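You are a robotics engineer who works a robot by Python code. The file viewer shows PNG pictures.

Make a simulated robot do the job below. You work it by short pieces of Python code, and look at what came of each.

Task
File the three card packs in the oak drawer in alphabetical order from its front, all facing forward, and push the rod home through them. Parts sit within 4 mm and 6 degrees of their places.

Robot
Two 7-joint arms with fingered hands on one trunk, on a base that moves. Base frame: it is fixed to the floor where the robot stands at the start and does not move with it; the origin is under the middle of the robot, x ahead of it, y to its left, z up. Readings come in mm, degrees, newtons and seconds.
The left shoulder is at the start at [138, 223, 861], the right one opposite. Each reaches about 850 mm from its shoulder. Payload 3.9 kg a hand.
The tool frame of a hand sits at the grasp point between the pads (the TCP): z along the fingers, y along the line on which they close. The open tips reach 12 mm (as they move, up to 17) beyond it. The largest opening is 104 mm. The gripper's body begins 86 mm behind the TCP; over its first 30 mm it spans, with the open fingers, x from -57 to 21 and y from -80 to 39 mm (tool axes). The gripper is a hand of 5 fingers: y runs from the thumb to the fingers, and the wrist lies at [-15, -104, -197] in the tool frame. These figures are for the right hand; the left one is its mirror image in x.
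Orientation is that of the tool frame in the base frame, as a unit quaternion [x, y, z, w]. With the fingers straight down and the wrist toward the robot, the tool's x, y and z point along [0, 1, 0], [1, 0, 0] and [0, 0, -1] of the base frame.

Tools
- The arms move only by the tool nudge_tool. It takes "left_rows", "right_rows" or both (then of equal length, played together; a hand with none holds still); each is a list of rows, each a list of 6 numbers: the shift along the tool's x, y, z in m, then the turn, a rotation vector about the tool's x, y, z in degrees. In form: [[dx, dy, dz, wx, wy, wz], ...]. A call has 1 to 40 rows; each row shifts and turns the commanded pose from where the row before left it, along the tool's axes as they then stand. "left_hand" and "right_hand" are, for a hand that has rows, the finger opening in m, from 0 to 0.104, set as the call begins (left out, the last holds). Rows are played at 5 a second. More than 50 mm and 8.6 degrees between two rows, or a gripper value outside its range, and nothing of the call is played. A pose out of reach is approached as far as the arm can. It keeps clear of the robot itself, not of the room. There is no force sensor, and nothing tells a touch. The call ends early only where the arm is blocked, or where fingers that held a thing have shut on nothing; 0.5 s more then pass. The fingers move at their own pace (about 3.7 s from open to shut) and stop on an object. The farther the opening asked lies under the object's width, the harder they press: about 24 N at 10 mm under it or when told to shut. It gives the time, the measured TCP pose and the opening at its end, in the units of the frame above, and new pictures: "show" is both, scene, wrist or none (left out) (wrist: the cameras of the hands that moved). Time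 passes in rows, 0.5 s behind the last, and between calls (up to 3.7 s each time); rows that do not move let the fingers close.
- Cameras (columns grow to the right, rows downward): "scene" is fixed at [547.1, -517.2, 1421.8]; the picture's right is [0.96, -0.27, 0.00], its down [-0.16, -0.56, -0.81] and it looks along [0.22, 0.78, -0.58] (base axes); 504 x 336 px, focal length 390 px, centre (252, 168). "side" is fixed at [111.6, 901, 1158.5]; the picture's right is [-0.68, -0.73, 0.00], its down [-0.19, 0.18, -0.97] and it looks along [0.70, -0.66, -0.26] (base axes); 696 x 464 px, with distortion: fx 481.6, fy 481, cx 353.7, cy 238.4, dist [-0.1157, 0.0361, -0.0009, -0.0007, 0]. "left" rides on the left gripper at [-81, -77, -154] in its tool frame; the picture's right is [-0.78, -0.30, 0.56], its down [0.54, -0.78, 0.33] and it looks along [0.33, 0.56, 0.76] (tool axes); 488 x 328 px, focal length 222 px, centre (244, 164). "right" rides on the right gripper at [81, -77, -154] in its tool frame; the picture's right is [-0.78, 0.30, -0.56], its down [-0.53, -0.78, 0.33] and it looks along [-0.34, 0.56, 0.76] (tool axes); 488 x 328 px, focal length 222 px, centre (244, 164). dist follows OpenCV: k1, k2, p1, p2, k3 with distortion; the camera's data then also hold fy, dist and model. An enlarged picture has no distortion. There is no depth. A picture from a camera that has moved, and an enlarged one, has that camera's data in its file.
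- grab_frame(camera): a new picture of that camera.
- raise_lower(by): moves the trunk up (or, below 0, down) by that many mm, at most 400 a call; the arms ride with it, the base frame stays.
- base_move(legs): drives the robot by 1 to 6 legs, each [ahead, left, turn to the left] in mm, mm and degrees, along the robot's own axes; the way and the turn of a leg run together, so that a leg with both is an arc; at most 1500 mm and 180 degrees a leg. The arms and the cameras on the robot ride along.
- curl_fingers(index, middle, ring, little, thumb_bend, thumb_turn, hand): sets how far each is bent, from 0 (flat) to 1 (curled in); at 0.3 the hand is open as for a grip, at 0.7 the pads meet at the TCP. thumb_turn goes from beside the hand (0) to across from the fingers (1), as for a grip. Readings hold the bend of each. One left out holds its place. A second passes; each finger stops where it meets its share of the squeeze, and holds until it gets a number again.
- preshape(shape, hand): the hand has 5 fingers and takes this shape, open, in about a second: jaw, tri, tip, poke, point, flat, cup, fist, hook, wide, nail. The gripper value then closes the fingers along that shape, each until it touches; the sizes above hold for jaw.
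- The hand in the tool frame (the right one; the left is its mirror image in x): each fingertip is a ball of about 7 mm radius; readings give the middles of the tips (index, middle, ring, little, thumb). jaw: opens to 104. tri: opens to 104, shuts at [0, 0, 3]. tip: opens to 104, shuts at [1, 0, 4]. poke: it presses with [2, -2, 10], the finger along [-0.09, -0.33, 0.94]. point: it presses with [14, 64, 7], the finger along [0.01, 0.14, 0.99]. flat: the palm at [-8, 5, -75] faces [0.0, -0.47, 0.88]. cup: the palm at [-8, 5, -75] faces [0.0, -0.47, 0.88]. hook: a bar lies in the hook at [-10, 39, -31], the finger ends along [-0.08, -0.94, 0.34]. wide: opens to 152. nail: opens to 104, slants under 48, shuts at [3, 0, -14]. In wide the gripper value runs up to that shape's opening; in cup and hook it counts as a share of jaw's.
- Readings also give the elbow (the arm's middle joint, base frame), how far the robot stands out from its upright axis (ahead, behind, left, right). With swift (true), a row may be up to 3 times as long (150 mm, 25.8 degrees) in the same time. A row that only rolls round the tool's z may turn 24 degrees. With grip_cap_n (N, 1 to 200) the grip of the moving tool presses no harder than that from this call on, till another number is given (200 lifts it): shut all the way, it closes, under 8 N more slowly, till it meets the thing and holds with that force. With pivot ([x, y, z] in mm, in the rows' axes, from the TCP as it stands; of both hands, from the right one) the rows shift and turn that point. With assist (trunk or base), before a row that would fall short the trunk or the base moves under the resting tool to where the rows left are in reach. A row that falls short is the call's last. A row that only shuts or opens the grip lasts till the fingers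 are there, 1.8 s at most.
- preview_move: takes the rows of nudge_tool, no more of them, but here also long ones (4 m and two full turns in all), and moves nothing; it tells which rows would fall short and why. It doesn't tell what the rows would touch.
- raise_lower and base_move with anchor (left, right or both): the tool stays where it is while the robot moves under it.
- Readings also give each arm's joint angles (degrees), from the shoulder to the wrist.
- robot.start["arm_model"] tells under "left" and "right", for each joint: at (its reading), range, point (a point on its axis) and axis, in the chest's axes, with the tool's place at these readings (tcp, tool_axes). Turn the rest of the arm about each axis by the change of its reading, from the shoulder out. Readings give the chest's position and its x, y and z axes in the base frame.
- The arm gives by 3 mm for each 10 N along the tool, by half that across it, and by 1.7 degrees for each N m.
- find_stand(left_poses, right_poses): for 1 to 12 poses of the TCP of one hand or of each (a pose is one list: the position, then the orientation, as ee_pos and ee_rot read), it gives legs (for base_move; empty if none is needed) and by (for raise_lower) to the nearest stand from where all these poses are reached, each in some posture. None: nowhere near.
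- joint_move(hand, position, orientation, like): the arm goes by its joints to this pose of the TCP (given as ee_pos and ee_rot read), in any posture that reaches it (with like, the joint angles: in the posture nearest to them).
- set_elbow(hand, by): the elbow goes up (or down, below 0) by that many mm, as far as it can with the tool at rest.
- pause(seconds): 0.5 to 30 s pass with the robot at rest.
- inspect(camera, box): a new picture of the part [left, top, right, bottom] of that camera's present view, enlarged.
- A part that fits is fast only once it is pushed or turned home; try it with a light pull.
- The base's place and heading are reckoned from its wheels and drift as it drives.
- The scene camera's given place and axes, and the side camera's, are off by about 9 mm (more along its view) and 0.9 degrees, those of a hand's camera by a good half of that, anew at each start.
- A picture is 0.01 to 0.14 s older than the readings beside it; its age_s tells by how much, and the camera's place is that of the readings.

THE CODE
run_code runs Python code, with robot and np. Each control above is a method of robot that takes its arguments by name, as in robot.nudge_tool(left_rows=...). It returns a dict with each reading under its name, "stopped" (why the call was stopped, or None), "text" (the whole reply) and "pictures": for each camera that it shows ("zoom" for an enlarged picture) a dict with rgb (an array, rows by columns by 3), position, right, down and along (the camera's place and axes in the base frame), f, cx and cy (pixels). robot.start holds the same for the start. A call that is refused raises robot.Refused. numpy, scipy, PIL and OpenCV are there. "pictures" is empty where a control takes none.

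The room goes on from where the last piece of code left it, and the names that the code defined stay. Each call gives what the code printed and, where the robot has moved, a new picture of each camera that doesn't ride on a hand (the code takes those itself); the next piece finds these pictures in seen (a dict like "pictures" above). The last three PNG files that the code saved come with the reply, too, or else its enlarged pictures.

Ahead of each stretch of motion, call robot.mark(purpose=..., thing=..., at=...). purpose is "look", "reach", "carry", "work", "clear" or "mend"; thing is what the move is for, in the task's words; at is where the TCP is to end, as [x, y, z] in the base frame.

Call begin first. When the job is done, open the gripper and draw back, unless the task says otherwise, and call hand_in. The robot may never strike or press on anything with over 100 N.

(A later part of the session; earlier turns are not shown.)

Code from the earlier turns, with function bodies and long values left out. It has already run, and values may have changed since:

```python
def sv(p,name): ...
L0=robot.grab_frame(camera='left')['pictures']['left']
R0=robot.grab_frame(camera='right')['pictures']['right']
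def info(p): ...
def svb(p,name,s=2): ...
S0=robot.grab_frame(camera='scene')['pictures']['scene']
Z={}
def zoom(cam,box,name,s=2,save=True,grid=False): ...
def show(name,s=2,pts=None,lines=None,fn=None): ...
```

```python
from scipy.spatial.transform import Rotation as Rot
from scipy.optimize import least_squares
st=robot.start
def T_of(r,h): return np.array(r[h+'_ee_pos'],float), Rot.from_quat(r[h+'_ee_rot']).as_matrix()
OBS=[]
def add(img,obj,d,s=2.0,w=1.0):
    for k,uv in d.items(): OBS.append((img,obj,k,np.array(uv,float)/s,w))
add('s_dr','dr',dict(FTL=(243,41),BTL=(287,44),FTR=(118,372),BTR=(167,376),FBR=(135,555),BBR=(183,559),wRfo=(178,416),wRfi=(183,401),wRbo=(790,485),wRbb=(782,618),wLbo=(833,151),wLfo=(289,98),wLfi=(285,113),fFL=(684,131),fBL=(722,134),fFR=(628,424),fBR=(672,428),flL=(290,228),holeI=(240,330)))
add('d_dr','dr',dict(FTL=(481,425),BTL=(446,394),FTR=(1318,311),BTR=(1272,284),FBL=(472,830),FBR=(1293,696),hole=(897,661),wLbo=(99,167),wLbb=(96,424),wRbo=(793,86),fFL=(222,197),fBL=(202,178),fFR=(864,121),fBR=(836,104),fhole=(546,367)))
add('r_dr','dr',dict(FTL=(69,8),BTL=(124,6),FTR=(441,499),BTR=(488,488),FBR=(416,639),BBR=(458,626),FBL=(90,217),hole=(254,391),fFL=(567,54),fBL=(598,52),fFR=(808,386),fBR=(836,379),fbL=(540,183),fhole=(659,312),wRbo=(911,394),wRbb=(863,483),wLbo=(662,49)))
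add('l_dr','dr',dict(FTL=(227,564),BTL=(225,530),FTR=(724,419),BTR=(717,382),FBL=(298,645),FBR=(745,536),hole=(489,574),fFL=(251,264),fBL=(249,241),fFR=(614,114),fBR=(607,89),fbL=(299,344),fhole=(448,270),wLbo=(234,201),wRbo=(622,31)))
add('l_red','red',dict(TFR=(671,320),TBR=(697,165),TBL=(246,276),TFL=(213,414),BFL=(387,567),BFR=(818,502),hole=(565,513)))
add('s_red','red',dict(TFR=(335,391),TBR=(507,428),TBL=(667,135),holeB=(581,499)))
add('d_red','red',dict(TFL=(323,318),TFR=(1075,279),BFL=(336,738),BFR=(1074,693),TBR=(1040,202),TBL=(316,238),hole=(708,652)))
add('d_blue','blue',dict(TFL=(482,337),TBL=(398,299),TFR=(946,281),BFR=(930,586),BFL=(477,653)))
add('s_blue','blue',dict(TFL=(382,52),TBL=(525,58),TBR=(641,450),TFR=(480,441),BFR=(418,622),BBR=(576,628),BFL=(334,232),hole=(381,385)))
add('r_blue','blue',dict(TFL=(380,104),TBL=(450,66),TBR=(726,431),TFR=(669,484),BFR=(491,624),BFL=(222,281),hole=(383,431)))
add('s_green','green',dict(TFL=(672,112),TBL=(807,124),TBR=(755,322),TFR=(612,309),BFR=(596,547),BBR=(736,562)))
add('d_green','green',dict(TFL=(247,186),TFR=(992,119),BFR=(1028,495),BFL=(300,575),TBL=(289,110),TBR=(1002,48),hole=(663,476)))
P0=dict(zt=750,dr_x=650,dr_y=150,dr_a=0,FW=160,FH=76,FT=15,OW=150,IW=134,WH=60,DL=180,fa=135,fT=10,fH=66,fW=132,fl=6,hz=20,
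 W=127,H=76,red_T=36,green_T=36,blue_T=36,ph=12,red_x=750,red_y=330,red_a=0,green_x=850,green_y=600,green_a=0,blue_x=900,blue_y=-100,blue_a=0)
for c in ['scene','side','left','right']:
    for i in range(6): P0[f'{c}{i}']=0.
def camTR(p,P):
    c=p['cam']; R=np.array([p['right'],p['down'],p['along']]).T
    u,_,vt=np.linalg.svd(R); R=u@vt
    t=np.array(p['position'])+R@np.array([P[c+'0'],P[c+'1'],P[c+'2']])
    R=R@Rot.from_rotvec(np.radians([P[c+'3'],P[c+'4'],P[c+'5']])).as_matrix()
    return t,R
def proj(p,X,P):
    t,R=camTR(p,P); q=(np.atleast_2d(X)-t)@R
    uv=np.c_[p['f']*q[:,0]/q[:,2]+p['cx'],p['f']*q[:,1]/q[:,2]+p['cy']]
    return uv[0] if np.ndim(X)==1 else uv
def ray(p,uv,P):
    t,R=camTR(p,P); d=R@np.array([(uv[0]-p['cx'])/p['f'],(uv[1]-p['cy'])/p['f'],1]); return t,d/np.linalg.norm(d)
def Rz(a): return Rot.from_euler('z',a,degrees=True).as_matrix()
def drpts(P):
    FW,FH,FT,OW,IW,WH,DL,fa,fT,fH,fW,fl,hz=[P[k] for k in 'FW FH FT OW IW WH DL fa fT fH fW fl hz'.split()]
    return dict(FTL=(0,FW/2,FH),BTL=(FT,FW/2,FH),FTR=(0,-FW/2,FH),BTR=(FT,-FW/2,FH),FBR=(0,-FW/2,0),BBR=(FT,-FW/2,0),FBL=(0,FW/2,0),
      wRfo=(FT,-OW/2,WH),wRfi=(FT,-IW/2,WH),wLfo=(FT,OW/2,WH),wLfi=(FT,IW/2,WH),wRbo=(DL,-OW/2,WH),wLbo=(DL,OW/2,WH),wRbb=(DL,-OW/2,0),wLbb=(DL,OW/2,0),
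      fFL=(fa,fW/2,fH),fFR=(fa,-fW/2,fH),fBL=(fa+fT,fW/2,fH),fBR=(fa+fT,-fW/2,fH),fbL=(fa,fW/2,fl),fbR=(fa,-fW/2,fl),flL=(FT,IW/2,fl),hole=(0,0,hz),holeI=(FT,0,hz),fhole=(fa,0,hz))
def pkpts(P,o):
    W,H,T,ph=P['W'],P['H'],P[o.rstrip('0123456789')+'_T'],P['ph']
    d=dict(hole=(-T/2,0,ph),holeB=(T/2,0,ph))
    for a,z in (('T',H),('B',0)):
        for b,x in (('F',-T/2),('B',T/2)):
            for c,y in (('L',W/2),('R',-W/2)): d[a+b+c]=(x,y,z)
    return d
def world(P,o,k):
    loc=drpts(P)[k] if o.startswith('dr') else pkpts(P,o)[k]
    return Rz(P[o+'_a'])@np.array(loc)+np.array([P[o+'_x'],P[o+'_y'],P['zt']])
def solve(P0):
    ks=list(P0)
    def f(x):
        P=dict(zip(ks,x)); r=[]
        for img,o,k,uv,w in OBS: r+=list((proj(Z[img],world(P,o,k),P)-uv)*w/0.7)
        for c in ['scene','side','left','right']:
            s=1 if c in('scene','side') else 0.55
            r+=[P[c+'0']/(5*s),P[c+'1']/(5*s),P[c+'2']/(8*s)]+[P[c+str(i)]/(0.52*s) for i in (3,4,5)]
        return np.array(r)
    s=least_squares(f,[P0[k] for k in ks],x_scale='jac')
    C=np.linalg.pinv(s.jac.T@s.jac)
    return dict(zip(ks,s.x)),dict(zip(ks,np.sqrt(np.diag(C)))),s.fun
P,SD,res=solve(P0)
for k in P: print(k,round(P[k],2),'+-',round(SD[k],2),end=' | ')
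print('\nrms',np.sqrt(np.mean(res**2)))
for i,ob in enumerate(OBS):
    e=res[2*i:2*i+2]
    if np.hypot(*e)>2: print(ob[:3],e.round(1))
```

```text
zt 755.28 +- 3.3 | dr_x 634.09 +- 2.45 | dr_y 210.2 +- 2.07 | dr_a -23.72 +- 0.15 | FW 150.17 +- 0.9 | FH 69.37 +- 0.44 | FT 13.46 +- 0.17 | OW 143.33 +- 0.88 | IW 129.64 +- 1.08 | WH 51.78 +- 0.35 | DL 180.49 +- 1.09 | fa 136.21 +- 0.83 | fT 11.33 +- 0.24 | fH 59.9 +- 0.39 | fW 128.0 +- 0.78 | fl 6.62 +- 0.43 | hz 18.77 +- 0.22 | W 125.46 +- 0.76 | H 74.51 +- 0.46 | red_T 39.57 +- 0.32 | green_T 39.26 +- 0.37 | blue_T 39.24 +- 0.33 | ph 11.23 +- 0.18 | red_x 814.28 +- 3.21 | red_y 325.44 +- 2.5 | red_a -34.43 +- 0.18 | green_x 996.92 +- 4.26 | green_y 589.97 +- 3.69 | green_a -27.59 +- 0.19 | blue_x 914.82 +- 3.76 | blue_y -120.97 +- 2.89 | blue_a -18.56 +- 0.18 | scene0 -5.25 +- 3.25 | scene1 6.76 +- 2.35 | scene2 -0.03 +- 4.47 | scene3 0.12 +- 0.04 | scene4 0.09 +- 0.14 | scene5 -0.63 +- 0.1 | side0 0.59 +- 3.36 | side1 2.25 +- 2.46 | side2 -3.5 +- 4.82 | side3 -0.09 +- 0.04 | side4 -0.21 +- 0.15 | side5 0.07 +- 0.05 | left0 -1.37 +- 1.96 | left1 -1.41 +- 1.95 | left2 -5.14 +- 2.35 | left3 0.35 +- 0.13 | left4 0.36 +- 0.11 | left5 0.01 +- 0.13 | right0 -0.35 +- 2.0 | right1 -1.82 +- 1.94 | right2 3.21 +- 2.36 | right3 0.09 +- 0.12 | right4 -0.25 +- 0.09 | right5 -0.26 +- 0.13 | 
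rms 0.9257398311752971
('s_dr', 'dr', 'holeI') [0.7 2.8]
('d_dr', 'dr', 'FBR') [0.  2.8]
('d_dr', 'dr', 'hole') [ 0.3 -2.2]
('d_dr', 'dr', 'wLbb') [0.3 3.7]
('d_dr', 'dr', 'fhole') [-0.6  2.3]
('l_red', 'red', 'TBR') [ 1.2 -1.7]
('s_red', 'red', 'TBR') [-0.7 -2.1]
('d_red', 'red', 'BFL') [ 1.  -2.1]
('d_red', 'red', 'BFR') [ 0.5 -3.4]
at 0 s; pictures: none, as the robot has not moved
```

```python
S0['cam']='scene'; L0['cam']='left'; R0['cam']='right'; Z['S0']=S0; Z['L0']=L0; Z['R0']=R0
DF=zoom('side',[0,0,696,464],'DF',s=2); print(DF['f'],DF['cx'],DF['cy'],DF['rgb'].shape, 'dist' in DF)
O_=np.array([P['dr_x'],P['dr_y'],P['zt']]); RT=Rz(P['dr_a'])
def toT(X): return (np.array(X)-O_)@RT
def frT(x): return O_+np.array(x,float)@RT.T
def onz(img,uv,z,s=2):
    t,d=ray(Z[img],np.array(uv)/s,P); return t+d*(z-t[2])/d[2]
def tri(obs,s=2):
    A=np.zeros((3,3));b=np.zeros(3);rs=[]
    for img,uv in obs:
        t,d=ray(Z[img],np.array(uv)/s,P); M=np.eye(3)-np.outer(d,d); A+=M;b+=M@t; rs.append((t,M))
    X=np.linalg.solve(A,b); return X,[round(float(np.linalg.norm(M@(X-t))),1) for t,M in rs]
np.set_printoptions(suppress=True,precision=1,linewidth=160)
zt=P['zt']
for n,img,uv in [('corner','s_green',(80,251)),('left edge','s_green',(940,311)),('front edge','S0',(313,670)),('front edge','s_dr',(45,670)),('back corner','S0',(780,235)),('back','S0',(900,670)),('sign foot','S0',(620,368)),('sign foot far','s_green',(945,325)),('post base','S0',(640,412)),('black tube','S0',(639,436)),('yellow','S0',(632,490)),('bluest','S0',(641,548)),('black st','S0',(517,558)),('orange','S0',(452,548)),('white st','S0',(586,340)),('cap','S0',(592,298)),('green st','d_red',(20,840))]:
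    X=onz(img,uv,zt); print(n,X,toT(X))
for n,o in [('tip',[('s_green',(314,210)),('d_green',(54,743))]),('knob end',[('s_green',(233,497)),('d_green',(1238,577))])]:
    X,e=tri(o); print(n,X,toT(X),e)
for uv in [(0,583),(110,575),(170,595),(210,645)]:
    for z in (200,300,400): print('base rim',z,onz('R0',uv,z),end=' ')
    print()
for uv in [(528,430),(526,650)]: print('wall foot',toT(onz('L0',uv,0)))
for uv in [(40,432),(380,477)]: print('wall foot',toT(onz('S0',uv,0)))
```

```text
441.3 353.2 235.7 (460, 696, 3) False
corner [855.1 754.6 755.3] [-16.7 587.3   0. ]
left edge [1098.7  651.2  755.3] [247.9 590.7   0. ]
front edge [486.2 -90.2 755.3] [ -14.6 -334.5    0. ]
front edge [573.3 105.6 755.3] [ -13.6 -120.2    0. ]
back corner [1352.   542.3  755.3] [523.6 592.9   0. ]
back [1003.7 -229.4  755.3] [ 515.2 -253.7    0. ]
sign foot [926.9 254.7 755.3] [250.2 158.5   0. ]
sign foot far [1096.7  642.4  755.3] [249.6 581.8   0. ]
post base [916.7 162.6 755.3] [277.9  70.1   0. ]
black tube [897.5 121.3 755.3] [276.9  24.5   0. ]
yellow [853.6  39.9 755.3] [269.5 -67.6   0. ]
bluest [830.3 -39.2 755.3] [ 279.9 -149.4    0. ]
black st [700.  -17.9 755.3] [ 152.1 -182.3    0. ]
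orange [637.4  12.2 755.3] [  82.7 -179.9    0. ]
white st [904.4 328.5 755.3] [199.9 217.1   0. ]
cap [952.5 431.6 755.3] [202.4 330.8   0. ]
green st [835.8 449.7 755.3] [ 88.3 300.4   0. ]
tip [919.6 718.6 778.7] [ 56.8 580.3  23.4] [0.1, 0.1]
knob end [847.3 553.1 779.1] [ 57.2 399.7  23.8] [1.2, 1.2]
base rim 200 [222.3 157.7 200. ] base rim 300 [236.4 144.3 300. ] base rim 400 [250.5 130.9 400. ] 
base rim 200 [269.1  46.2 200. ] base rim 300 [278.4  44.2 300. ] base rim 400 [287.8  42.3 400. ] 
base rim 200 [269.3 -45.1 200. ] base rim 300 [278.6 -37.7 300. ] base rim 400 [287.9 -30.3 400. ] 
base rim 200 [ 225. -140.  200.] base rim 300 [ 238.9 -122.8  300. ] base rim 400 [ 252.7 -105.6  400. ] 
wall foot [ -13.5  583.9 -755.3]
wall foot [-563.3  586.9 -755.3]
wall foot [-1208.8   628.5  -755.3]
wall foot [-280.8  608.8 -755.3]
at 0 s; pictures: DF.png
```

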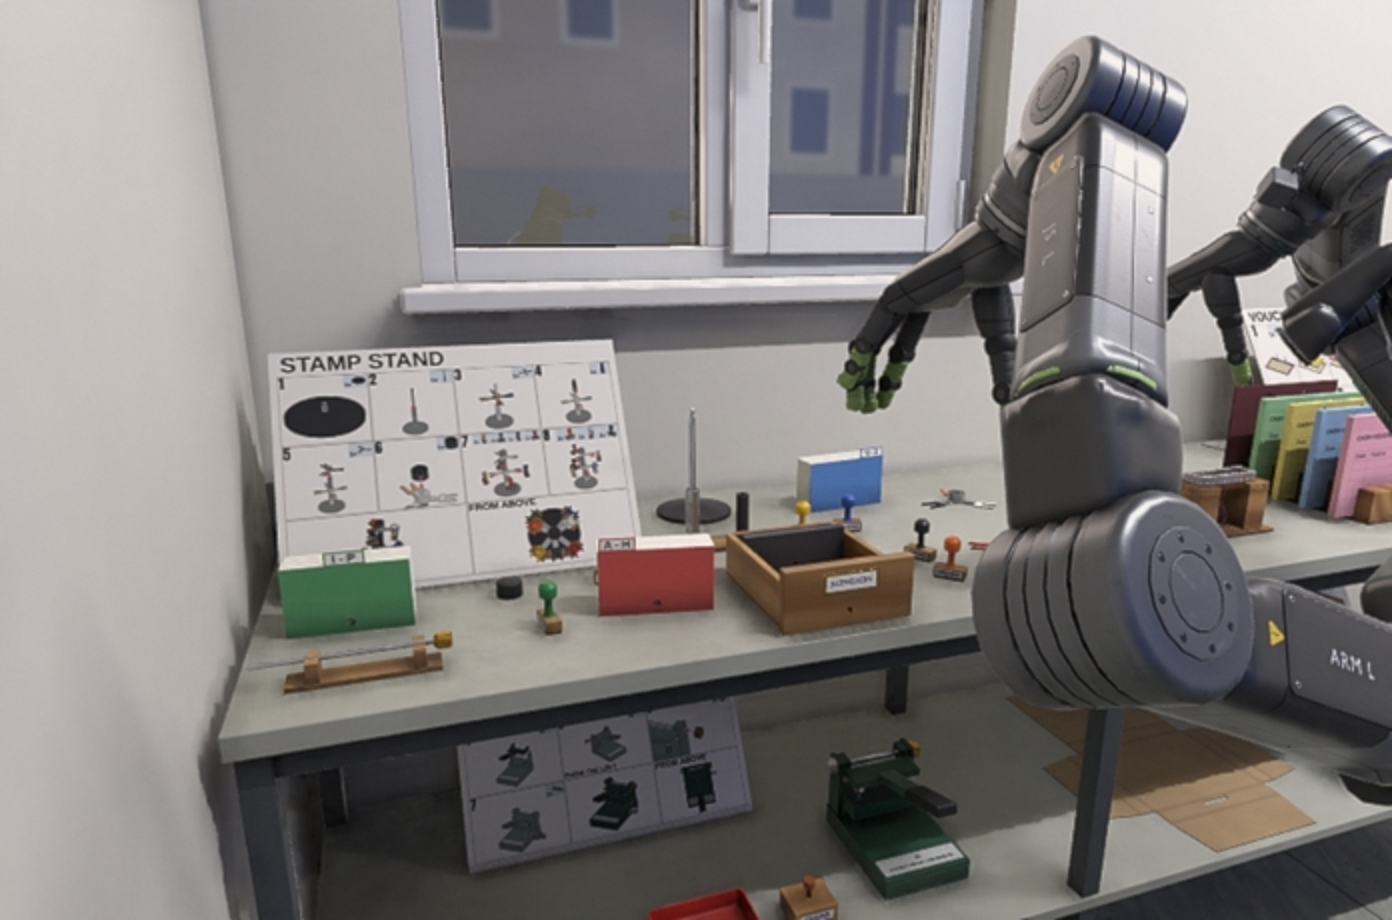

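```python
AM=st['arm_model']
def fk(h,q):
    m=AM[h]; R=np.eye(3); t=np.zeros(3); pts=[];axs=[]
    for i in range(7):
        p=np.array(m['point'][i]); a=np.array(m['axis'][i]); a=a/np.linalg.norm(a)
        pts.append(R@p+t); axs.append(R@a)
        Ri=Rot.from_rotvec(a*np.radians(q[i]-m['at'][i])).as_matrix()
        t=R@(p-Ri@p)+t; R=R@Ri
    return R@np.array(m['tcp'])+t, R@np.array(m['tool_axes']).T, np.array(pts), np.array(axs)
def ik(h,q0,p,R,it=60):
    q=np.array(q0,float); rg=np.array(AM[h]['range'])
    for _ in range(it):
        t,Rc,pts,axs=fk(h,q)
        e=np.r_[(p-t)/300,Rot.from_matrix(R@Rc.T).as_rotvec()]
        if np.linalg.norm(e)<1e-4: break
        J=np.r_[np.cross(axs,t-pts).T/300,axs.T]
        if np.linalg.norm(e)>0.3: e=e*0.3/np.linalg.norm(e)
        act=np.ones(7)
        for _2 in range(3):
            Ja=J*act; dq=np.degrees(Ja.T@np.linalg.solve(Ja@Ja.T+1e-4*np.eye(6),e))
            bad=((q+dq<rg[:,0])&(dq<0))|((q+dq>rg[:,1])&(dq>0))
            if not bad.any(): break
            act[bad]=0
        q=np.clip(q+dq,rg[:,0],rg[:,1])
    t,Rc,pts,axs=fk(h,q)
    return q,np.linalg.norm(p-t),np.degrees(np.linalg.norm(Rot.from_matrix(R@Rc.T).as_rotvec())),pts
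RD=np.array([[0,1,0],[1,0,0],[0,0,-1.]]).T
def Rtool(yaw,ty=0,tx=0): # yaw in table frame of the tool's y; then turns about tool y and x
    return RT@Rz(yaw)@RD@Rot.from_euler('y',ty,degrees=True).as_matrix()@Rot.from_euler('x',tx,degrees=True).as_matrix()
def pose(x,R): return list(map(float,frT(x)))+list(map(float,Rot.from_matrix(R).as_quat()))
print((Rtool(-90,25).T@RT)[2],(Rtool(90,-25).T@RT)[2])
Lp=[([179,490,60],Rtool(-4)),([75,0,66],Rtool(0)),([75,0,170],Rtool(0)),([118,178,60],Rtool(-101,25)),([34,0,66],Rtool(-90,25)),([57,465,24],Rtool(0)),([-130,0,19],Rtool(-90))]
Rp=[([390,-190,60],Rtool(95,-25)),([116,0,66],Rtool(90,-25)),([116,0,170],Rtool(90,-25))]
print(robot.find_stand(left_poses=[pose(*p) for p in Lp],right_poses=[pose(*p) for p in Rp])['text'])
print(robot.find_stand(left_poses=[pose(*p) for p in Lp])['text'])
print(robot.find_stand(right_poses=[pose(*p) for p in Rp])['text'])
print(robot.preview_move(left_rows=[[0,0.1,0.05,0,0,0]]))
X,e=tri([('S0',(654,281)),('DF',(693,409))]); print('post top',toT(X),e)
X,e=tri([('S0',(735,91)),('DF',(612,340))]); print('sign top R',toT(X),e)
X,e=tri([('S0',(818,85)),('DF',(404,289))]); print('sill L',toT(X),e)
```

```text
[ 0.4  0.  -0.9] [ 0.4 -0.  -0.9]
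legs: [[300.0, 300.0, 0.0]]
by: 100.0
legs: [[300.0, 300.0, 0.0]]
by: 100.0
legs: [[225.0, 0.0, 0.0]]
by: 0.0
{'stopped': None, 'text': 'every row is in reach\nleft fingertips at the last pose, as now bent (base frame): [[623.0, 323.0, 976.0], [624.0, 340.0, 975.0], [625.0, 357.0, 979.0], [622.0, 372.0, 998.0], [506.0, 329.0, 977.0]]', 'every row is in reach': '', 'left fingertips at the last pose, as now bent (base frame)': [[623.0, 323.0, 976.0], [624.0, 340.0, 975.0], [625.0, 357.0, 979.0], [622.0, 372.0, 998.0], [506.0, 329.0, 977.0]], 'pictures': {}}
post top [272.8  82.3 188. ] [0.9, 0.9]
sign top R [332.5 186.  323.2] [54.8, 54.8]
sill L [481.  409.1 327. ] [3.1, 3.1]
at 0 s; pictures: scene, side
```

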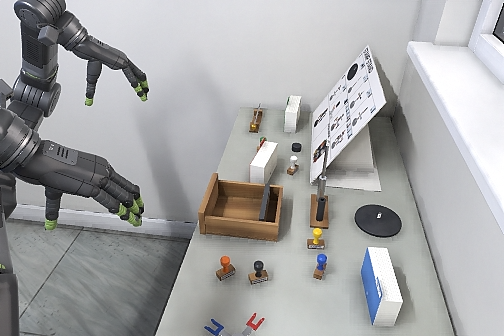

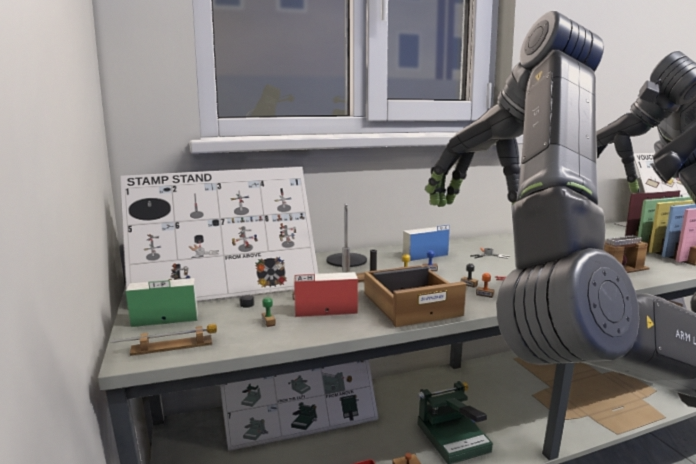

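```python
def chest_for(a,b,hd,h,pitch,cx=104):
    Rb=RT@Rz(hd); pb=frT([a,b,-zt]); 
    Rc=Rb@Rot.from_euler('y',pitch,degrees=True).as_matrix()
    return pb+Rb@np.array([cx,0,878+h]),Rc
def margin(h,q):
    rg=np.array(AM[h]['range']); return np.minimum(q-rg[:,0],rg[:,1]-q)
def selfmotion(h,q,p,R,n=40,step=6):
    out=[]
    for sg in (1,-1):
        qq=q.copy(); prev=None
        for _ in range(n):
            t,Rc,pts,axs=fk(h,qq); J=np.r_[np.cross(axs,t-pts).T/300,axs.T]
            v=np.linalg.svd(J)[2][-1]
            if prev is None: v=v*sg*np.sign(v[np.argmax(abs(v))])
            elif v@prev<0: v=-v
            prev=v
            q2=qq+v*step
            if margin(h,q2).min()<-0.5: break
            qq,e,er,pts=ik(h,q2,p,R,it=4)
            if e>2: break
            out.append((qq.copy(),pts[3]))
    return out
def evalstand(a,b,hd,hh,pitch,poses):
    tc,Rc=chest_for(a,b,hd,hh,pitch)
    for h,n,x,R in poses:
        p=(frT(x)-tc)@Rc; Rl=Rc.T@R
        q,e,er,pts=ik(h,AM[h]['at'],p,Rl)
        if e>2 or er>1: print('  ',n,'FAIL',round(e),round(er),q); continue
        sm=[(q,pts[3])]+selfmotion(h,q,p,Rl,n=20,step=10)
        qb,el=max(sm,key=lambda s:margin(h,s[0]).min())
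        els=np.array([toT(tc+Rc@s[1]) for s in sm])
        print('  ',n,'m',round(margin(h,qb).min()),qb.round(),'elbow',toT(tc+Rc@el).round(),'b',els[:,1].min().round(),els[:,1].max().round(),'z',els[:,2].min().round(),els[:,2].max().round())
poses=[('left','green',[179,490,60],Rtool(-4)),('left','gplace',[75,0,66],Rtool(0)),('left','gover',[75,0,170],Rtool(0)),('left','red',[118,178,60],Rtool(-101,25)),('left','rplace',[34,0,66],Rtool(-90,25)),('left','rover',[34,0,170],Rtool(-90,25)),('left','rod',[57,465,24],Rtool(0)),('left','rodins',[-130,0,19],Rtool(-90)),
('right','blue',[390,-190,60],Rtool(95,-25)),('right','blueup',[370,-190,160],Rtool(95,-25)),('right','bplace',[116,0,66],Rtool(90,-25)),('right','bover',[116,0,170],Rtool(90,-25))]
for c in [(-350,0,0,200,27),(-350,0,0,200,5),(-350,-60,15,200,15),(-350,-80,23.7,200,15),(-350,-60,15,100,20)]:
    print(c); evalstand(*c,poses)
```

```text
(-350, 0, 0, 200, 27)
   green m 38 [114.  95. -96. 106.  82. -45.  10.] elbow [-221.  550.  304.] b 497.0 550.0 z 268.0 470.0
   gplace m 9 [ 128.   11. -108.  135.   56.  -92.  127.] elbow [107. 266. 364.] b 120.0 287.0 z 240.0 547.0
   gover m 10 [141.  15. -94. 134.  76. -93. 119.] elbow [ 81. 289. 436.] b 246.0 290.0 z 345.0 563.0
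   red m 13 [ 122.   74. -109.  131.   98.  -37.  -62.] elbow [-106.  532.  309.] b 337.0 533.0 z 13.0 373.0
   rplace FAIL 34 4 [ 136.2   23.2 -121.5  137.8   38.4  -40.8   42.8]
   rover FAIL 19 3 [ 150.7   30.8 -106.3  141.5   71.5  -42.7   27.1]
   rod m 17 [ 32. 123. -55. 127. -10.  -9. 118.] elbow [-215.  505.  472.] b 477.0 530.0 z 142.0 472.0
   rodins FAIL 59 7 [ 125.9    8.6 -125.5  139.4   37.5  -35.8   63.5]
   blue m 56 [102.  38. -74.  66. 108. -59. -86.] elbow [  48. -413.  243.] b -416.0 -144.0 z 121.0 361.0
   blueup m 50 [117.  43. -82.  73. 114. -62. -78.] elbow [  40. -433.  307.] b -434.0 -235.0 z 156.0 420.0
   bplace m 11 [ 148.   21. -135.  133.   25.  -27.   57.] elbow [  60. -330.  453.] b -407.0 -125.0 z -1.0 512.0
   bover m 11 [ 155.   32. -118.  133.   72.  -31.   17.] elbow [  19. -381.  476.] b -407.0 -250.0 z 90.0 535.0
(-350, 0, 0, 200, 5)
   green m 38 [  96.   95. -103.  106.   80.  -43.   10.] elbow [-219.  550.  315.] b 508.0 550.0 z 282.0 466.0
   gplace m 9 [ 117.    4. -119.  135.   58.  -80.  137.] elbow [ 98. 230. 436.] b 81.0 287.0 z 224.0 559.0
   gover m 9 [ 128.   13. -104.  135.   77.  -82.  124.] elbow [ 63. 274. 495.] b 163.0 286.0 z 344.0 623.0
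   red m 13 [ 104.   74. -117.  131.   97.  -33.  -62.] elbow [-99. 531. 329.] b 340.0 534.0 z 23.0 382.0
   rplace FAIL 27 3 [ 115.8   19.9 -127.2  139.9   27.2  -41.6   54.3]
   rover FAIL 43 6 [ 128.7   26.9 -108.9  135.4   77.3  -39.6   21.1]
   rod m 17 [ 16. 119. -60. 127.   8. -11.  96.] elbow [-228.  517.  462.] b 426.0 531.0 z 84.0 462.0
   rodins FAIL 62 7 [ 106.     3.2 -131.7  137.9   25.5  -32.8   76.7]
   blue m 56 [ 77.  39. -71.  67. 105. -59. -86.] elbow [  48. -413.  243.] b -418.0 -159.0 z 126.0 362.0
   blueup m 52 [ 90.  43. -77.  75. 110. -63. -77.] elbow [  42. -435.  302.] b -438.0 -241.0 z 158.0 431.0
   bplace m 11 [ 123.   21. -135.  133.   21.  -29.   59.] elbow [  71. -328.  454.] b -407.0 -99.0 z 7.0 510.0
   bover m 10 [ 148.   19. -137.  134.   44.  -13.   54.] elbow [ -10. -319.  562.] b -407.0 -237.0 z 84.0 595.0
(-350, -60, 15, 200, 15)
   green m 55 [ 95.  70. -87.  89.  86. -47.   0.] elbow [-225.  515.  292.] b 327.0 515.0 z 79.0 386.0
   gplace m 14 [ 119.    5. -111.  130.   53.  -81.  118.] elbow [ 33. 285. 385.] b 107.0 313.0 z 146.0 550.0
   gover m 14 [130.  10. -97. 130.  72. -82. 108.] elbow [  2. 304. 452.] b 183.0 313.0 z 269.0 603.0
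   red m 27 [ 115.   54. -116.  117.  118.  -34.  -82.] elbow [-140.  490.  342.] b 295.0 495.0 z 30.0 434.0
   rplace m 5 [ 146.    1. -141.  139.  -13.  -29.  100.] elbow [-22. 249. 517.] b 139.0 407.0 z -3.0 541.0
   rover m 4 [ 165.   11. -133.  140.   -5.   -9.  103.] elbow [-117.  281.  588.] b 236.0 407.0 z 82.0 599.0
   rod m 30 [ 105.   89. -108.  114.   73.  -38.   16.] elbow [-336.  512.  307.] b 469.0 513.0 z 154.0 310.0
   rodins FAIL 49 6 [  96.1   22.  -111.3  135.9   64.4  -43.    12.5]
   blue m 60 [ 81.  60. -67.  84. 103. -54. -75.] elbow [  74. -464.  246.] b -466.0 -176.0 z 83.0 391.0
   blueup m 53 [102.  65. -81.  91. 109. -58. -68.] elbow [  68. -479.  308.] b -480.0 -303.0 z 123.0 424.0
   bplace m 4 [ 138.   27. -141.  140.   18.  -39.   70.] elbow [ 128. -306.  462.] b -398.0 -101.0 z -5.0 478.0
   bover m 3 [ 165.   25. -143.  141.   42.  -21.   64.] elbow [  33. -320.  568.] b -396.0 -250.0 z 93.0 584.0
(-350, -80, 23.7, 200, 15)
   green m 64 [ 93.  54. -81.  78.  86. -51.  -5.] elbow [-226.  494.  273.] b 282.0 495.0 z 101.0 405.0
   gplace m 20 [ 119.    0. -110.  124.   53.  -75.  111.] elbow [-12. 291. 388.] b 133.0 318.0 z 80.0 539.0
   gover m 20 [ 148.    1. -109.  124.   77.  -58.  107.] elbow [-81. 265. 531.] b 170.0 318.0 z 237.0 598.0
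   red m 36 [ 111.   42. -110.  108.  123.  -39.  -88.] elbow [-161.  470.  334.] b 288.0 474.0 z 44.0 420.0
   rplace m 12 [ 142.    1. -135.  132.   -9.  -20.   89.] elbow [-59. 278. 498.] b 138.0 404.0 z 4.0 548.0
   rover m 11 [ 159.    9. -128.  133.   15.   -3.   77.] elbow [-140.  290.  570.] b 216.0 405.0 z 78.0 576.0
   rod m 38 [  99.   74. -100.  106.   75.  -39.   14.] elbow [-339.  506.  299.] b 325.0 507.0 z 32.0 367.0
   rodins FAIL 35 5 [ 138.5  -12.3 -141.8  134.3  -56.4  -14.4  153.1]
   blue m 53 [ 84.  75. -77.  91. 110. -46. -76.] elbow [  84. -474.  280.] b -474.0 -213.0 z 69.0 362.0
   blueup m 47 [116.  79. -97.  97. 113. -54. -68.] elbow [  71. -486.  326.] b -486.0 -309.0 z 112.0 378.0
   bplace FAIL 9 1 [ 140.4   34.  -146.9  143.4   17.7  -41.7   70.8]
   bover FAIL 24 3 [ 166.7   32.9 -146.1  139.2   64.5  -23.2   41.6]
(-350, -60, 15, 100, 20)
   green m 54 [111.  70. -83.  89.  90. -61.   0.] elbow [-224.  515.  215.] b 357.0 515.0 z 30.0 311.0
   gplace m 14 [133.  11. -96. 130.  71. -84. 108.] elbow [  6. 307. 337.] b 216.0 313.0 z 183.0 482.0
   gover m 22 [144.  14. -85. 122.  88. -86.  96.] elbow [-33. 317. 393.] b 285.0 318.0 z 287.0 479.0
   red m 26 [ 136.   55. -115.  118.  130.  -43.  -80.] elbow [-159.  486.  293.] b 342.0 496.0 z -12.0 386.0
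   rplace m 4 [ 165.   15. -129.  140.   33.  -10.   63.] elbow [-104.  307.  466.] b 249.0 407.0 z -15.0 485.0
   rover m 12 [ 156.   31. -102.  132.  110.  -35.   -9.] elbow [-117.  389.  419.] b 250.0 406.0 z 97.0 465.0
   rod m 28 [ 127.   92. -105.  116.   84.  -56.   11.] elbow [-349.  510.  208.] b 451.0 510.0 z 196.0 410.0
   rodins FAIL 44 6 [ 150.1   12.6 -118.8  141.2  110.2  -15.2    2.3]
   blue m 54 [106.  62. -78.  85. 110. -60. -70.] elbow [  80. -467.  202.] b -468.0 -283.0 z 32.0 333.0
   blueup m 45 [125.  62. -86.  85. 115. -68. -65.] elbow [  74. -468.  254.] b -469.0 -321.0 z 95.0 361.0
   bplace m 3 [ 164.   31. -137.  141.   53.  -27.   50.] elbow [  56. -345.  435.] b -397.0 -270.0 z 2.0 461.0
   bover m 10 [ 155.   45. -104.  134.   93.  -51.   12.] elbow [  70. -406.  378.] b -406.0 -271.0 z 128.0 416.0
at 0 s; pictures: none, as the robot has not moved
```

```python
poses=[('left','green',[179,490,60],Rtool(-4)),('left','gplace',[75,0,66],Rtool(0)),('left','red',[118,178,60],Rtool(-101,15)),('left','rplace',[34,0,66],Rtool(-90,15)),('left','rover',[34,0,170],Rtool(-90,15)),('left','rod',[57,465,24],Rtool(0)),('left','rodins',[-135,0,19],Rtool(-90)),('left','rodpush',[-110,0,19],Rtool(-20,0,30)),
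('right','blue',[390,-190,60],Rtool(95,-20)),('right','bplace',[116,0,66],Rtool(90,-20)),('right','bover',[116,0,170],Rtool(90,-20))]
print((Rtool(-20,0,30).T@RT))
for c in [(-450,-70,23.7,250,15),(-440,-40,20,250,15),(-430,-80,15,250,15),(-450,-50,23.7,150,15)]:
    print(c); evalstand(*c,poses)
```

```text
[[ 0.3  0.9  0. ]
 [ 0.8 -0.3 -0.5]
 [-0.5  0.2 -0.9]]
(-450, -70, 23.7, 250, 15)
   green m 45 [ 76.  23. -34.  47.  55. -64. -24.] elbow [-207.  408.  229.] b 286.0 448.0 z 203.0 390.0
   gplace m 24 [ 85.   1. -90. 101.  34. -84.  76.] elbow [-125.  303.  251.] b 107.0 305.0 z 86.0 502.0
   red m 45 [ 92.  22. -88.  72. 115. -63. -90.] elbow [-174.  405.  293.] b 214.0 406.0 z 141.0 400.0
   rplace m 37 [ 86.  14. -87. 102.  78. -52. -34.] elbow [-155.  366.  259.] b 131.0 369.0 z 83.0 473.0
   rover m 37 [106.  14. -91. 105.  95. -50. -30.] elbow [-140.  374.  370.] b 156.0 374.0 z 128.0 544.0
   rod m 58 [ 82.  55. -82.  86.  71. -42.  12.] elbow [-342.  501.  288.] b 263.0 505.0 z 96.0 409.0
   rodins m 21 [ 107.   12. -123.  123.   72.  -24.    2.] elbow [-135.  367.  367.] b 150.0 398.0 z 40.0 471.0
   rodpush m 26 [ 83.   4. -96. 113.  61. -89.  67.] elbow [-132.  312.  242.] b 167.0 312.0 z 105.0 502.0
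   blue m 45 [ 76.  50. -52.  47. 103. -67. -95.] elbow [  49. -358.  266.] b -366.0 -189.0 z 199.0 358.0
   bplace m 20 [ 114.   56. -123.  124.   46.  -32.   19.] elbow [  54. -380.  383.] b -405.0 -110.0 z 49.0 456.0
   bover m 17 [ 134.   57. -124.  127.   72.  -37.    7.] elbow [  33. -394.  444.] b -406.0 -202.0 z 94.0 506.0
(-440, -40, 20, 250, 15)
   green m 61 [ 82.  41. -67.  63.  75. -52.  -6.] elbow [-226.  488.  269.] b 286.0 497.0 z 162.0 413.0
   gplace m 25 [ 87.   2. -92. 104.  35. -87.  83.] elbow [-88. 312. 260.] b 116.0 313.0 z 80.0 511.0
   red m 50 [ 92.  27. -90.  81. 113. -58. -83.] elbow [-155.  442.  297.] b 238.0 442.0 z 120.0 422.0
   rplace m 38 [ 92.  15. -95. 106.  75. -46. -22.] elbow [-113.  385.  290.] b 130.0 385.0 z 76.0 487.0
   rover m 35 [ 123.   13. -108.  109.  102.  -32.  -23.] elbow [-111.  372.  457.] b 175.0 389.0 z 120.0 558.0
   rod m 48 [ 88.  63. -93.  96.  65. -38.  24.] elbow [-331.  536.  314.] b 297.0 537.0 z 77.0 412.0
   rodins m 18 [  99.   15. -117.  126.   61.  -34.   11.] elbow [-107.  387.  324.] b 160.0 405.0 z 38.0 501.0
   rodpush m 25 [ 85.   2. -99. 115.  62. -88.  75.] elbow [-92. 314. 251.] b 180.0 314.0 z 109.0 494.0
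   blue m 44 [ 77.  47. -51.  46. 101. -69. -97.] elbow [  47. -345.  263.] b -355.0 -180.0 z 203.0 355.0
   bplace m 19 [ 114.   55. -124.  125.   47.  -31.   16.] elbow [  44. -379.  384.] b -403.0 -99.0 z 48.0 455.0
   bover m 15 [ 139.   55. -130.  129.   73.  -32.    5.] elbow [  21. -386.  464.] b -405.0 -221.0 z 99.0 505.0
(-430, -80, 15, 250, 15)
   green m 61 [ 77.  51. -61.  63.  80. -52. -14.] elbow [-222.  457.  271.] b 281.0 467.0 z 163.0 412.0
   gplace m 29 [ 106.   12. -110.  115.   44.  -75.  101.] elbow [-51. 300. 363.] b 76.0 315.0 z 63.0 545.0
   red m 52 [ 89.  41. -86.  88. 112. -60. -85.] elbow [-163.  429.  293.] b 246.0 430.0 z 108.0 432.0
   rplace m 29 [ 100.   28. -105.  115.   76.  -37.  -19.] elbow [-102.  381.  334.] b 95.0 384.0 z 61.0 496.0
   rover m 25 [ 132.   24. -119.  119.  107.  -24.  -26.] elbow [-114.  355.  493.] b 201.0 389.0 z 113.0 567.0
   rod m 49 [ 85.  74. -91.  95.  75. -34.  12.] elbow [-332.  496.  325.] b 325.0 497.0 z 86.0 397.0
   rodins m 10 [ 115.   18. -136.  134.   36.  -20.   39.] elbow [-74. 339. 403.] b 171.0 404.0 z 35.0 461.0
   rodpush m 18 [ 106.    8. -117.  126.   67.  -67.   88.] elbow [-45. 284. 363.] b 99.0 314.0 z 124.0 532.0
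   blue m 44 [ 81.  38. -58.  46. 100. -65. -92.] elbow [  54. -377.  264.] b -386.0 -199.0 z 200.0 362.0
   bplace m 25 [ 111.   40. -118.  119.   46.  -34.   22.] elbow [  68. -381.  380.] b -406.0 -120.0 z 54.0 489.0
   bover m 21 [ 134.   38. -125.  123.   69.  -31.   17.] elbow [  43. -381.  484.] b -407.0 -214.0 z 100.0 566.0
(-450, -50, 23.7, 150, 15)
   green m 55 [ 97.  35. -75.  57.  84. -59.  -8.] elbow [-224.  477.  232.] b 287.0 480.0 z 129.0 359.0
   gplace m 21 [102.  -2. -88. 102.  52. -86.  81.] elbow [-99. 310. 250.] b 169.0 310.0 z 44.0 483.0
   red m 44 [ 99.  21. -83.  77. 116. -70. -80.] elbow [-167.  426.  236.] b 280.0 428.0 z 82.0 369.0
   rplace m 34 [107.  11. -92. 103.  93. -48. -27.] elbow [-130.  379.  273.] b 164.0 379.0 z 28.0 443.0
   rover m 34 [123.  11. -91. 100. 112. -50. -31.] elbow [-145.  372.  364.] b 215.0 374.0 z 109.0 479.0
   rod m 49 [105.  58. -98.  95.  78. -47.  19.] elbow [-344.  531.  262.] b 284.0 531.0 z 23.0 377.0
   rodins m 16 [ 141.   -1. -129.  128.  145.   -4.  -45.] elbow [-154.  299.  446.] b 247.0 406.0 z -19.0 449.0
   rodpush m 22 [100.  -1. -90. 115.  78. -90.  73.] elbow [-102.  314.  233.] b 154.0 314.0 z 117.0 495.0
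   blue m 46 [ 97.  57. -76.  51. 117. -69. -91.] elbow [  50. -365.  239.] b -366.0 -167.0 z 140.0 317.0
   bplace m 15 [ 139.   60. -131.  129.   73.  -34.    4.] elbow [  21. -390.  350.] b -405.0 -208.0 z -7.0 390.0
   bover m 18 [ 148.   61. -120.  126.   96.  -47.   -8.] elbow [   2. -401.  372.] b -403.0 -237.0 z 89.0 445.0
at 0 s; pictures: none, as the robot has not moved
```

```python
robot.mark(purpose='reach',thing='card pack I-P',at=[float(v) for v in frT([179,490,58])])
r=robot.raise_lower(by=230,anchor='both'); print(r['text']); cur=r
```

```text
time: 4.1
left_ee_pos: [466.0, 328.9, 1026.6]
left_ee_rot: [0.707, 0.708, -0.002, 0.0]
left_width: 103.9
left_shape: jaw
left_bend: [0.3, 0.3, 0.3, 0.3, 0.3, 0.97]
left_fingertips: [[-6.5, 57.6, 2.8], [11.3, 58.9, 4.0], [27.7, 59.6, -0.1], [42.9, 57.4, -19.3], [0.0, -59.4, 1.5]]
left_joint angles: [116.0, 74.4, -97.7, 117.1, 75.9, -72.4, 45.3]
left_elbow: [131.5, 531.6, 1174.4]
right_ee_pos: [432.0, -54.2, 1020.1]
right_ee_rot: [0.707, 0.707, -0.001, 0.0]
right_width: 103.6
right_shape: jaw
right_bend: [0.3, 0.3, 0.3, 0.3, 0.3, 0.97]
right_fingertips: [[6.1, 58.5, 2.6], [-10.3, 59.0, 3.9], [-27.8, 59.3, 0.2], [-43.3, 56.9, -18.2], [0.0, -59.0, 2.0]]
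right_joint angles: [113.9, 30.5, -94.5, 121.2, 70.5, -86.6, 91.9]
right_elbow: [302.7, -372.4, 1233.8]
trunk travel left (down, up): [-255.0, 137.0]
robot x, y, heading: [1.6, -0.1, -0.0]
stands out: [542.0, 392.0, 603.0, 433.0]
chest position: [-9.5, 1.6, 1137.8]
chest axes: [[0.9975, -0.0001, -0.071], [0.0, 1.0, -0.0012], [0.071, 0.0012, 0.9975]]
at 4 s; pictures: scene, side
```

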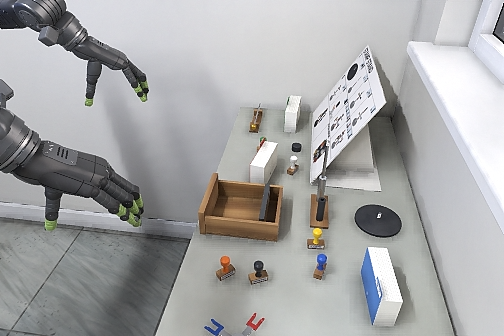

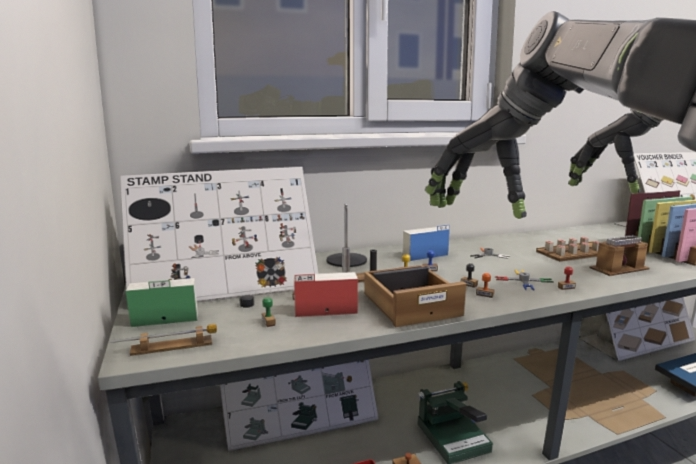

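```python
def grab(cam,name,s=2,save=True):
    p=robot.grab_frame(camera=cam)['pictures'][cam]; p['cam']=cam; Z[name]=p
    if save: show(name,s)
    return p
grab('left','L1'); grab('right','R1')
for uv in [(528,402),(740,380),(970,357)]:
    for z in (200,300,380): print('shelf edge',z,toT(onz('L0',uv,z)),end=' ')
    print()
for uv in [(20,140),(270,470)]:
    for z in (200,300,380): print('shelf edge R',z,toT(onz('R0',uv,z)),end=' ')
    print()
def chest_for(a,b,hd,h,pitch,cx=-11):
    Rb=RT@Rz(hd); pb=frT([a,b,-zt]); 
    Rc=Rb@Rot.from_euler('y',pitch,degrees=True).as_matrix()
    return pb+Rb@np.array([cx,0,878+h]),Rc
for c in [(-360,-50,20,260,4),(-375,-30,20,260,4)]:
    print(c); evalstand(*c,poses)
```

```text
shelf edge 200 [  18.8  474.6 -555.3] shelf edge 300 [  -7.5  419.7 -455.3] shelf edge 380 [ -28.6  375.9 -375.3] 
shelf edge 200 [  18.2   -3.8 -555.3] shelf edge 300 [  -8.1  -10.2 -455.3] shelf edge 380 [ -29.1  -15.2 -375.3] 
shelf edge 200 [  16.4 -330.  -555.3] shelf edge 300 [  -9.7 -303.3 -455.3] shelf edge 380 [ -30.6 -281.9 -375.3] 
shelf edge R 200 [   8.5  429.1 -555.3] shelf edge R 300 [ -10.6  356.4 -455.3] shelf edge R 380 [ -25.9  298.3 -375.3] 
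shelf edge R 200 [ -10.6 -319.9 -555.3] shelf edge R 300 [ -27.8 -315.5 -455.3] shelf edge R 380 [ -41.5 -312.1 -375.3] 
(-360, -50, 20, 260, 4)
   green m 35 [ 63.  19. -10.  37.  39. -66. -36.] elbow [-185.  360.  240.] b 296.0 415.0 z 236.0 376.0
   gplace m 31 [ 70.   8. -87. 102.  32. -82.  74.] elbow [-139.  297.  252.] b 93.0 301.0 z 94.0 526.0
   red m 48 [ 76.  26. -81.  69. 111. -67. -93.] elbow [-183.  384.  288.] b 191.0 388.0 z 157.0 405.0
   rplace m 43 [ 84.  20. -99. 101.  85. -40. -36.] elbow [-153.  360.  321.] b 81.0 361.0 z 94.0 476.0
   rover m 39 [ 97.  21. -97. 105.  98. -45. -34.] elbow [-151.  367.  396.] b 149.0 368.0 z 134.0 548.0
   rod m 63 [ 67.  58. -79.  81.  75. -39.   5.] elbow [-340.  477.  298.] b 286.0 482.0 z 117.0 415.0
   rodins m 22 [  91.   21. -122.  122.   74.  -27.   -7.] elbow [-155.  371.  357.] b 135.0 392.0 z 55.0 473.0
   rodpush m 30 [  87.    7. -110.  114.   67.  -71.   72.] elbow [-115.  300.  332.] b 137.0 310.0 z 103.0 517.0
   blue m 27 [  74.   36.  -62.   29.  108.  -66. -103.] elbow [  48. -331.  293.] b -335.0 -231.0 z 255.0 341.0
   bplace m 29 [  93.   47. -112.  115.   50.  -34.   12.] elbow [  40. -386.  367.] b -403.0 -129.0 z 72.0 477.0
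   bover m 25 [ 114.   48. -118.  119.   71.  -35.    6.] elbow [  29. -392.  451.] b -406.0 -167.0 z 109.0 549.0
(-375, -30, 20, 260, 4)
   green m 35 [ 64.  16. -10.  37.  37. -65. -35.] elbow [-190.  368.  242.] b 305.0 424.0 z 238.0 374.0
   gplace m 27 [ 71.   4. -88.  97.  32. -82.  73.] elbow [-144.  296.  254.] b 97.0 299.0 z 103.0 511.0
   red m 45 [ 79.  22. -87.  65. 115. -64. -94.] elbow [-180.  389.  300.] b 165.0 390.0 z 166.0 399.0
   rplace m 39 [ 74.  16. -88.  97.  80. -50. -38.] elbow [-167.  358.  274.] b 112.0 361.0 z 102.0 470.0
   rover m 40 [ 93.  17. -91. 101.  94. -49. -33.] elbow [-153.  368.  372.] b 153.0 368.0 z 142.0 545.0
   rod m 63 [ 67.  55. -78.  81.  71. -41.   9.] elbow [-342.  492.  292.] b 288.0 497.0 z 116.0 418.0
   rodins m 26 [  87.   19. -116.  118.   76.  -32.  -10.] elbow [-165.  380.  334.] b 136.0 393.0 z 58.0 467.0
   rodpush m 29 [  76.    6. -100.  109.   63.  -82.   66.] elbow [-140.  309.  277.] b 169.0 309.0 z 106.0 500.0
   blue FAIL 4 0 [  80.2   29.2  -80.6    7.5  127.9  -69.6 -116. ]
   bplace m 31 [  92.   51. -112.  113.   55.  -32.    4.] elbow [  17. -383.  366.] b -398.0 -120.0 z 74.0 471.0
   bover m 26 [ 113.   51. -118.  118.   75.  -35.   -2.] elbow [   6. -390.  443.] b -402.0 -161.0 z 111.0 527.0
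at 4 s; pictures: L1.png, R1.png
```

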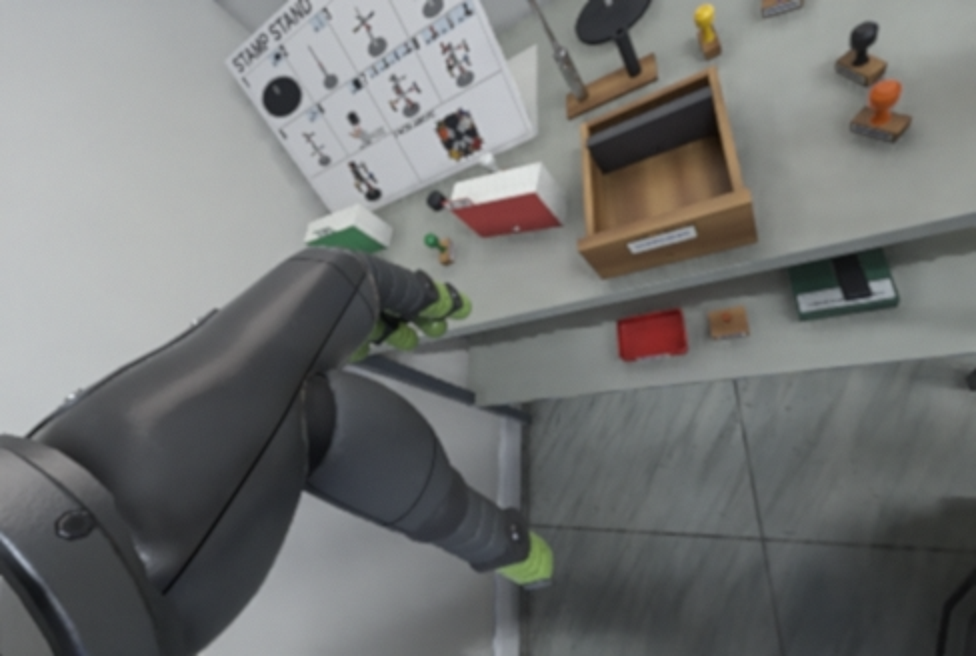

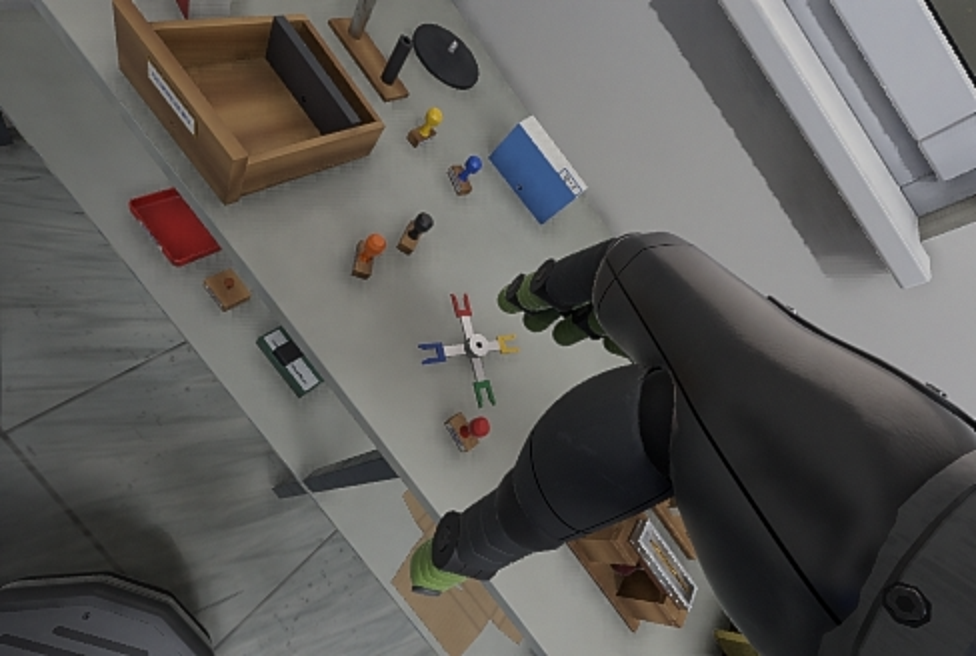

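```python
tgt=frT([-355,-55,0])[:2]; d=tgt-np.array(cur['robot x, y, heading'][:2]); turn=-4.0
d2=(Rz(-turn/2)@np.r_[d,0])[:2]; print(tgt,d2)
r=robot.base_move(legs=[[float(d2[0]),float(d2[1]),turn]]); print(r['text']); cur=r
grab('left','L2'); grab('right','R2')
for h in('left','right'): print(h,toT(r[h+'_ee_pos']),toT(r[h+'_elbow']))
```

```text
[287.  302.7] [274.6 312.6]
time: 7.1
left_ee_pos: [780.3, 595.9, 1026.4]
left_ee_rot: [0.73, 0.683, -0.003, -0.001]
left_width: 103.9
left_shape: jaw
left_bend: [0.3, 0.3, 0.3, 0.3, 0.3, 0.97]
left_fingertips: [[-6.5, 57.6, 2.8], [11.3, 58.9, 4.0], [27.7, 59.6, -0.1], [42.9, 57.4, -19.3], [0.0, -59.4, 1.5]]
left_joint angles: [116.1, 74.4, -97.7, 116.9, 76.0, -72.4, 45.1]
left_elbow: [459.8, 821.9, 1173.7]
right_ee_pos: [719.5, 215.0, 1021.2]
right_ee_rot: [0.732, 0.682, -0.002, 0.0]
right_width: 103.6
right_shape: jaw
right_bend: [0.3, 0.3, 0.3, 0.3, 0.3, 0.97]
right_fingertips: [[6.1, 58.5, 2.6], [-10.3, 59.0, 3.9], [-27.8, 59.3, 0.2], [-43.3, 56.9, -18.2], [0.0, -59.0, 2.0]]
right_joint angles: [113.9, 30.5, -94.5, 121.1, 70.6, -86.6, 91.8]
right_elbow: [571.6, -93.8, 1231.9]
trunk travel left (down, up): [-253.0, 138.0]
robot x, y, heading: [288.1, 300.0, -4.2]
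stands out: [543.0, 392.0, 604.0, 432.0]
chest position: [284.4, 301.9, 1137.9]
chest axes: [[0.995, -0.0694, -0.0716], [0.0694, 0.9976, -0.0018], [0.0715, -0.0032, 0.9974]]
left [-21.3 411.9 271.1] [-405.7  489.9  418.4]
right [ 76.3  38.8 265.9] [  65.1 -303.5  476.6]
at 7 s; pictures: scene, side, L2.png, R2.png
```

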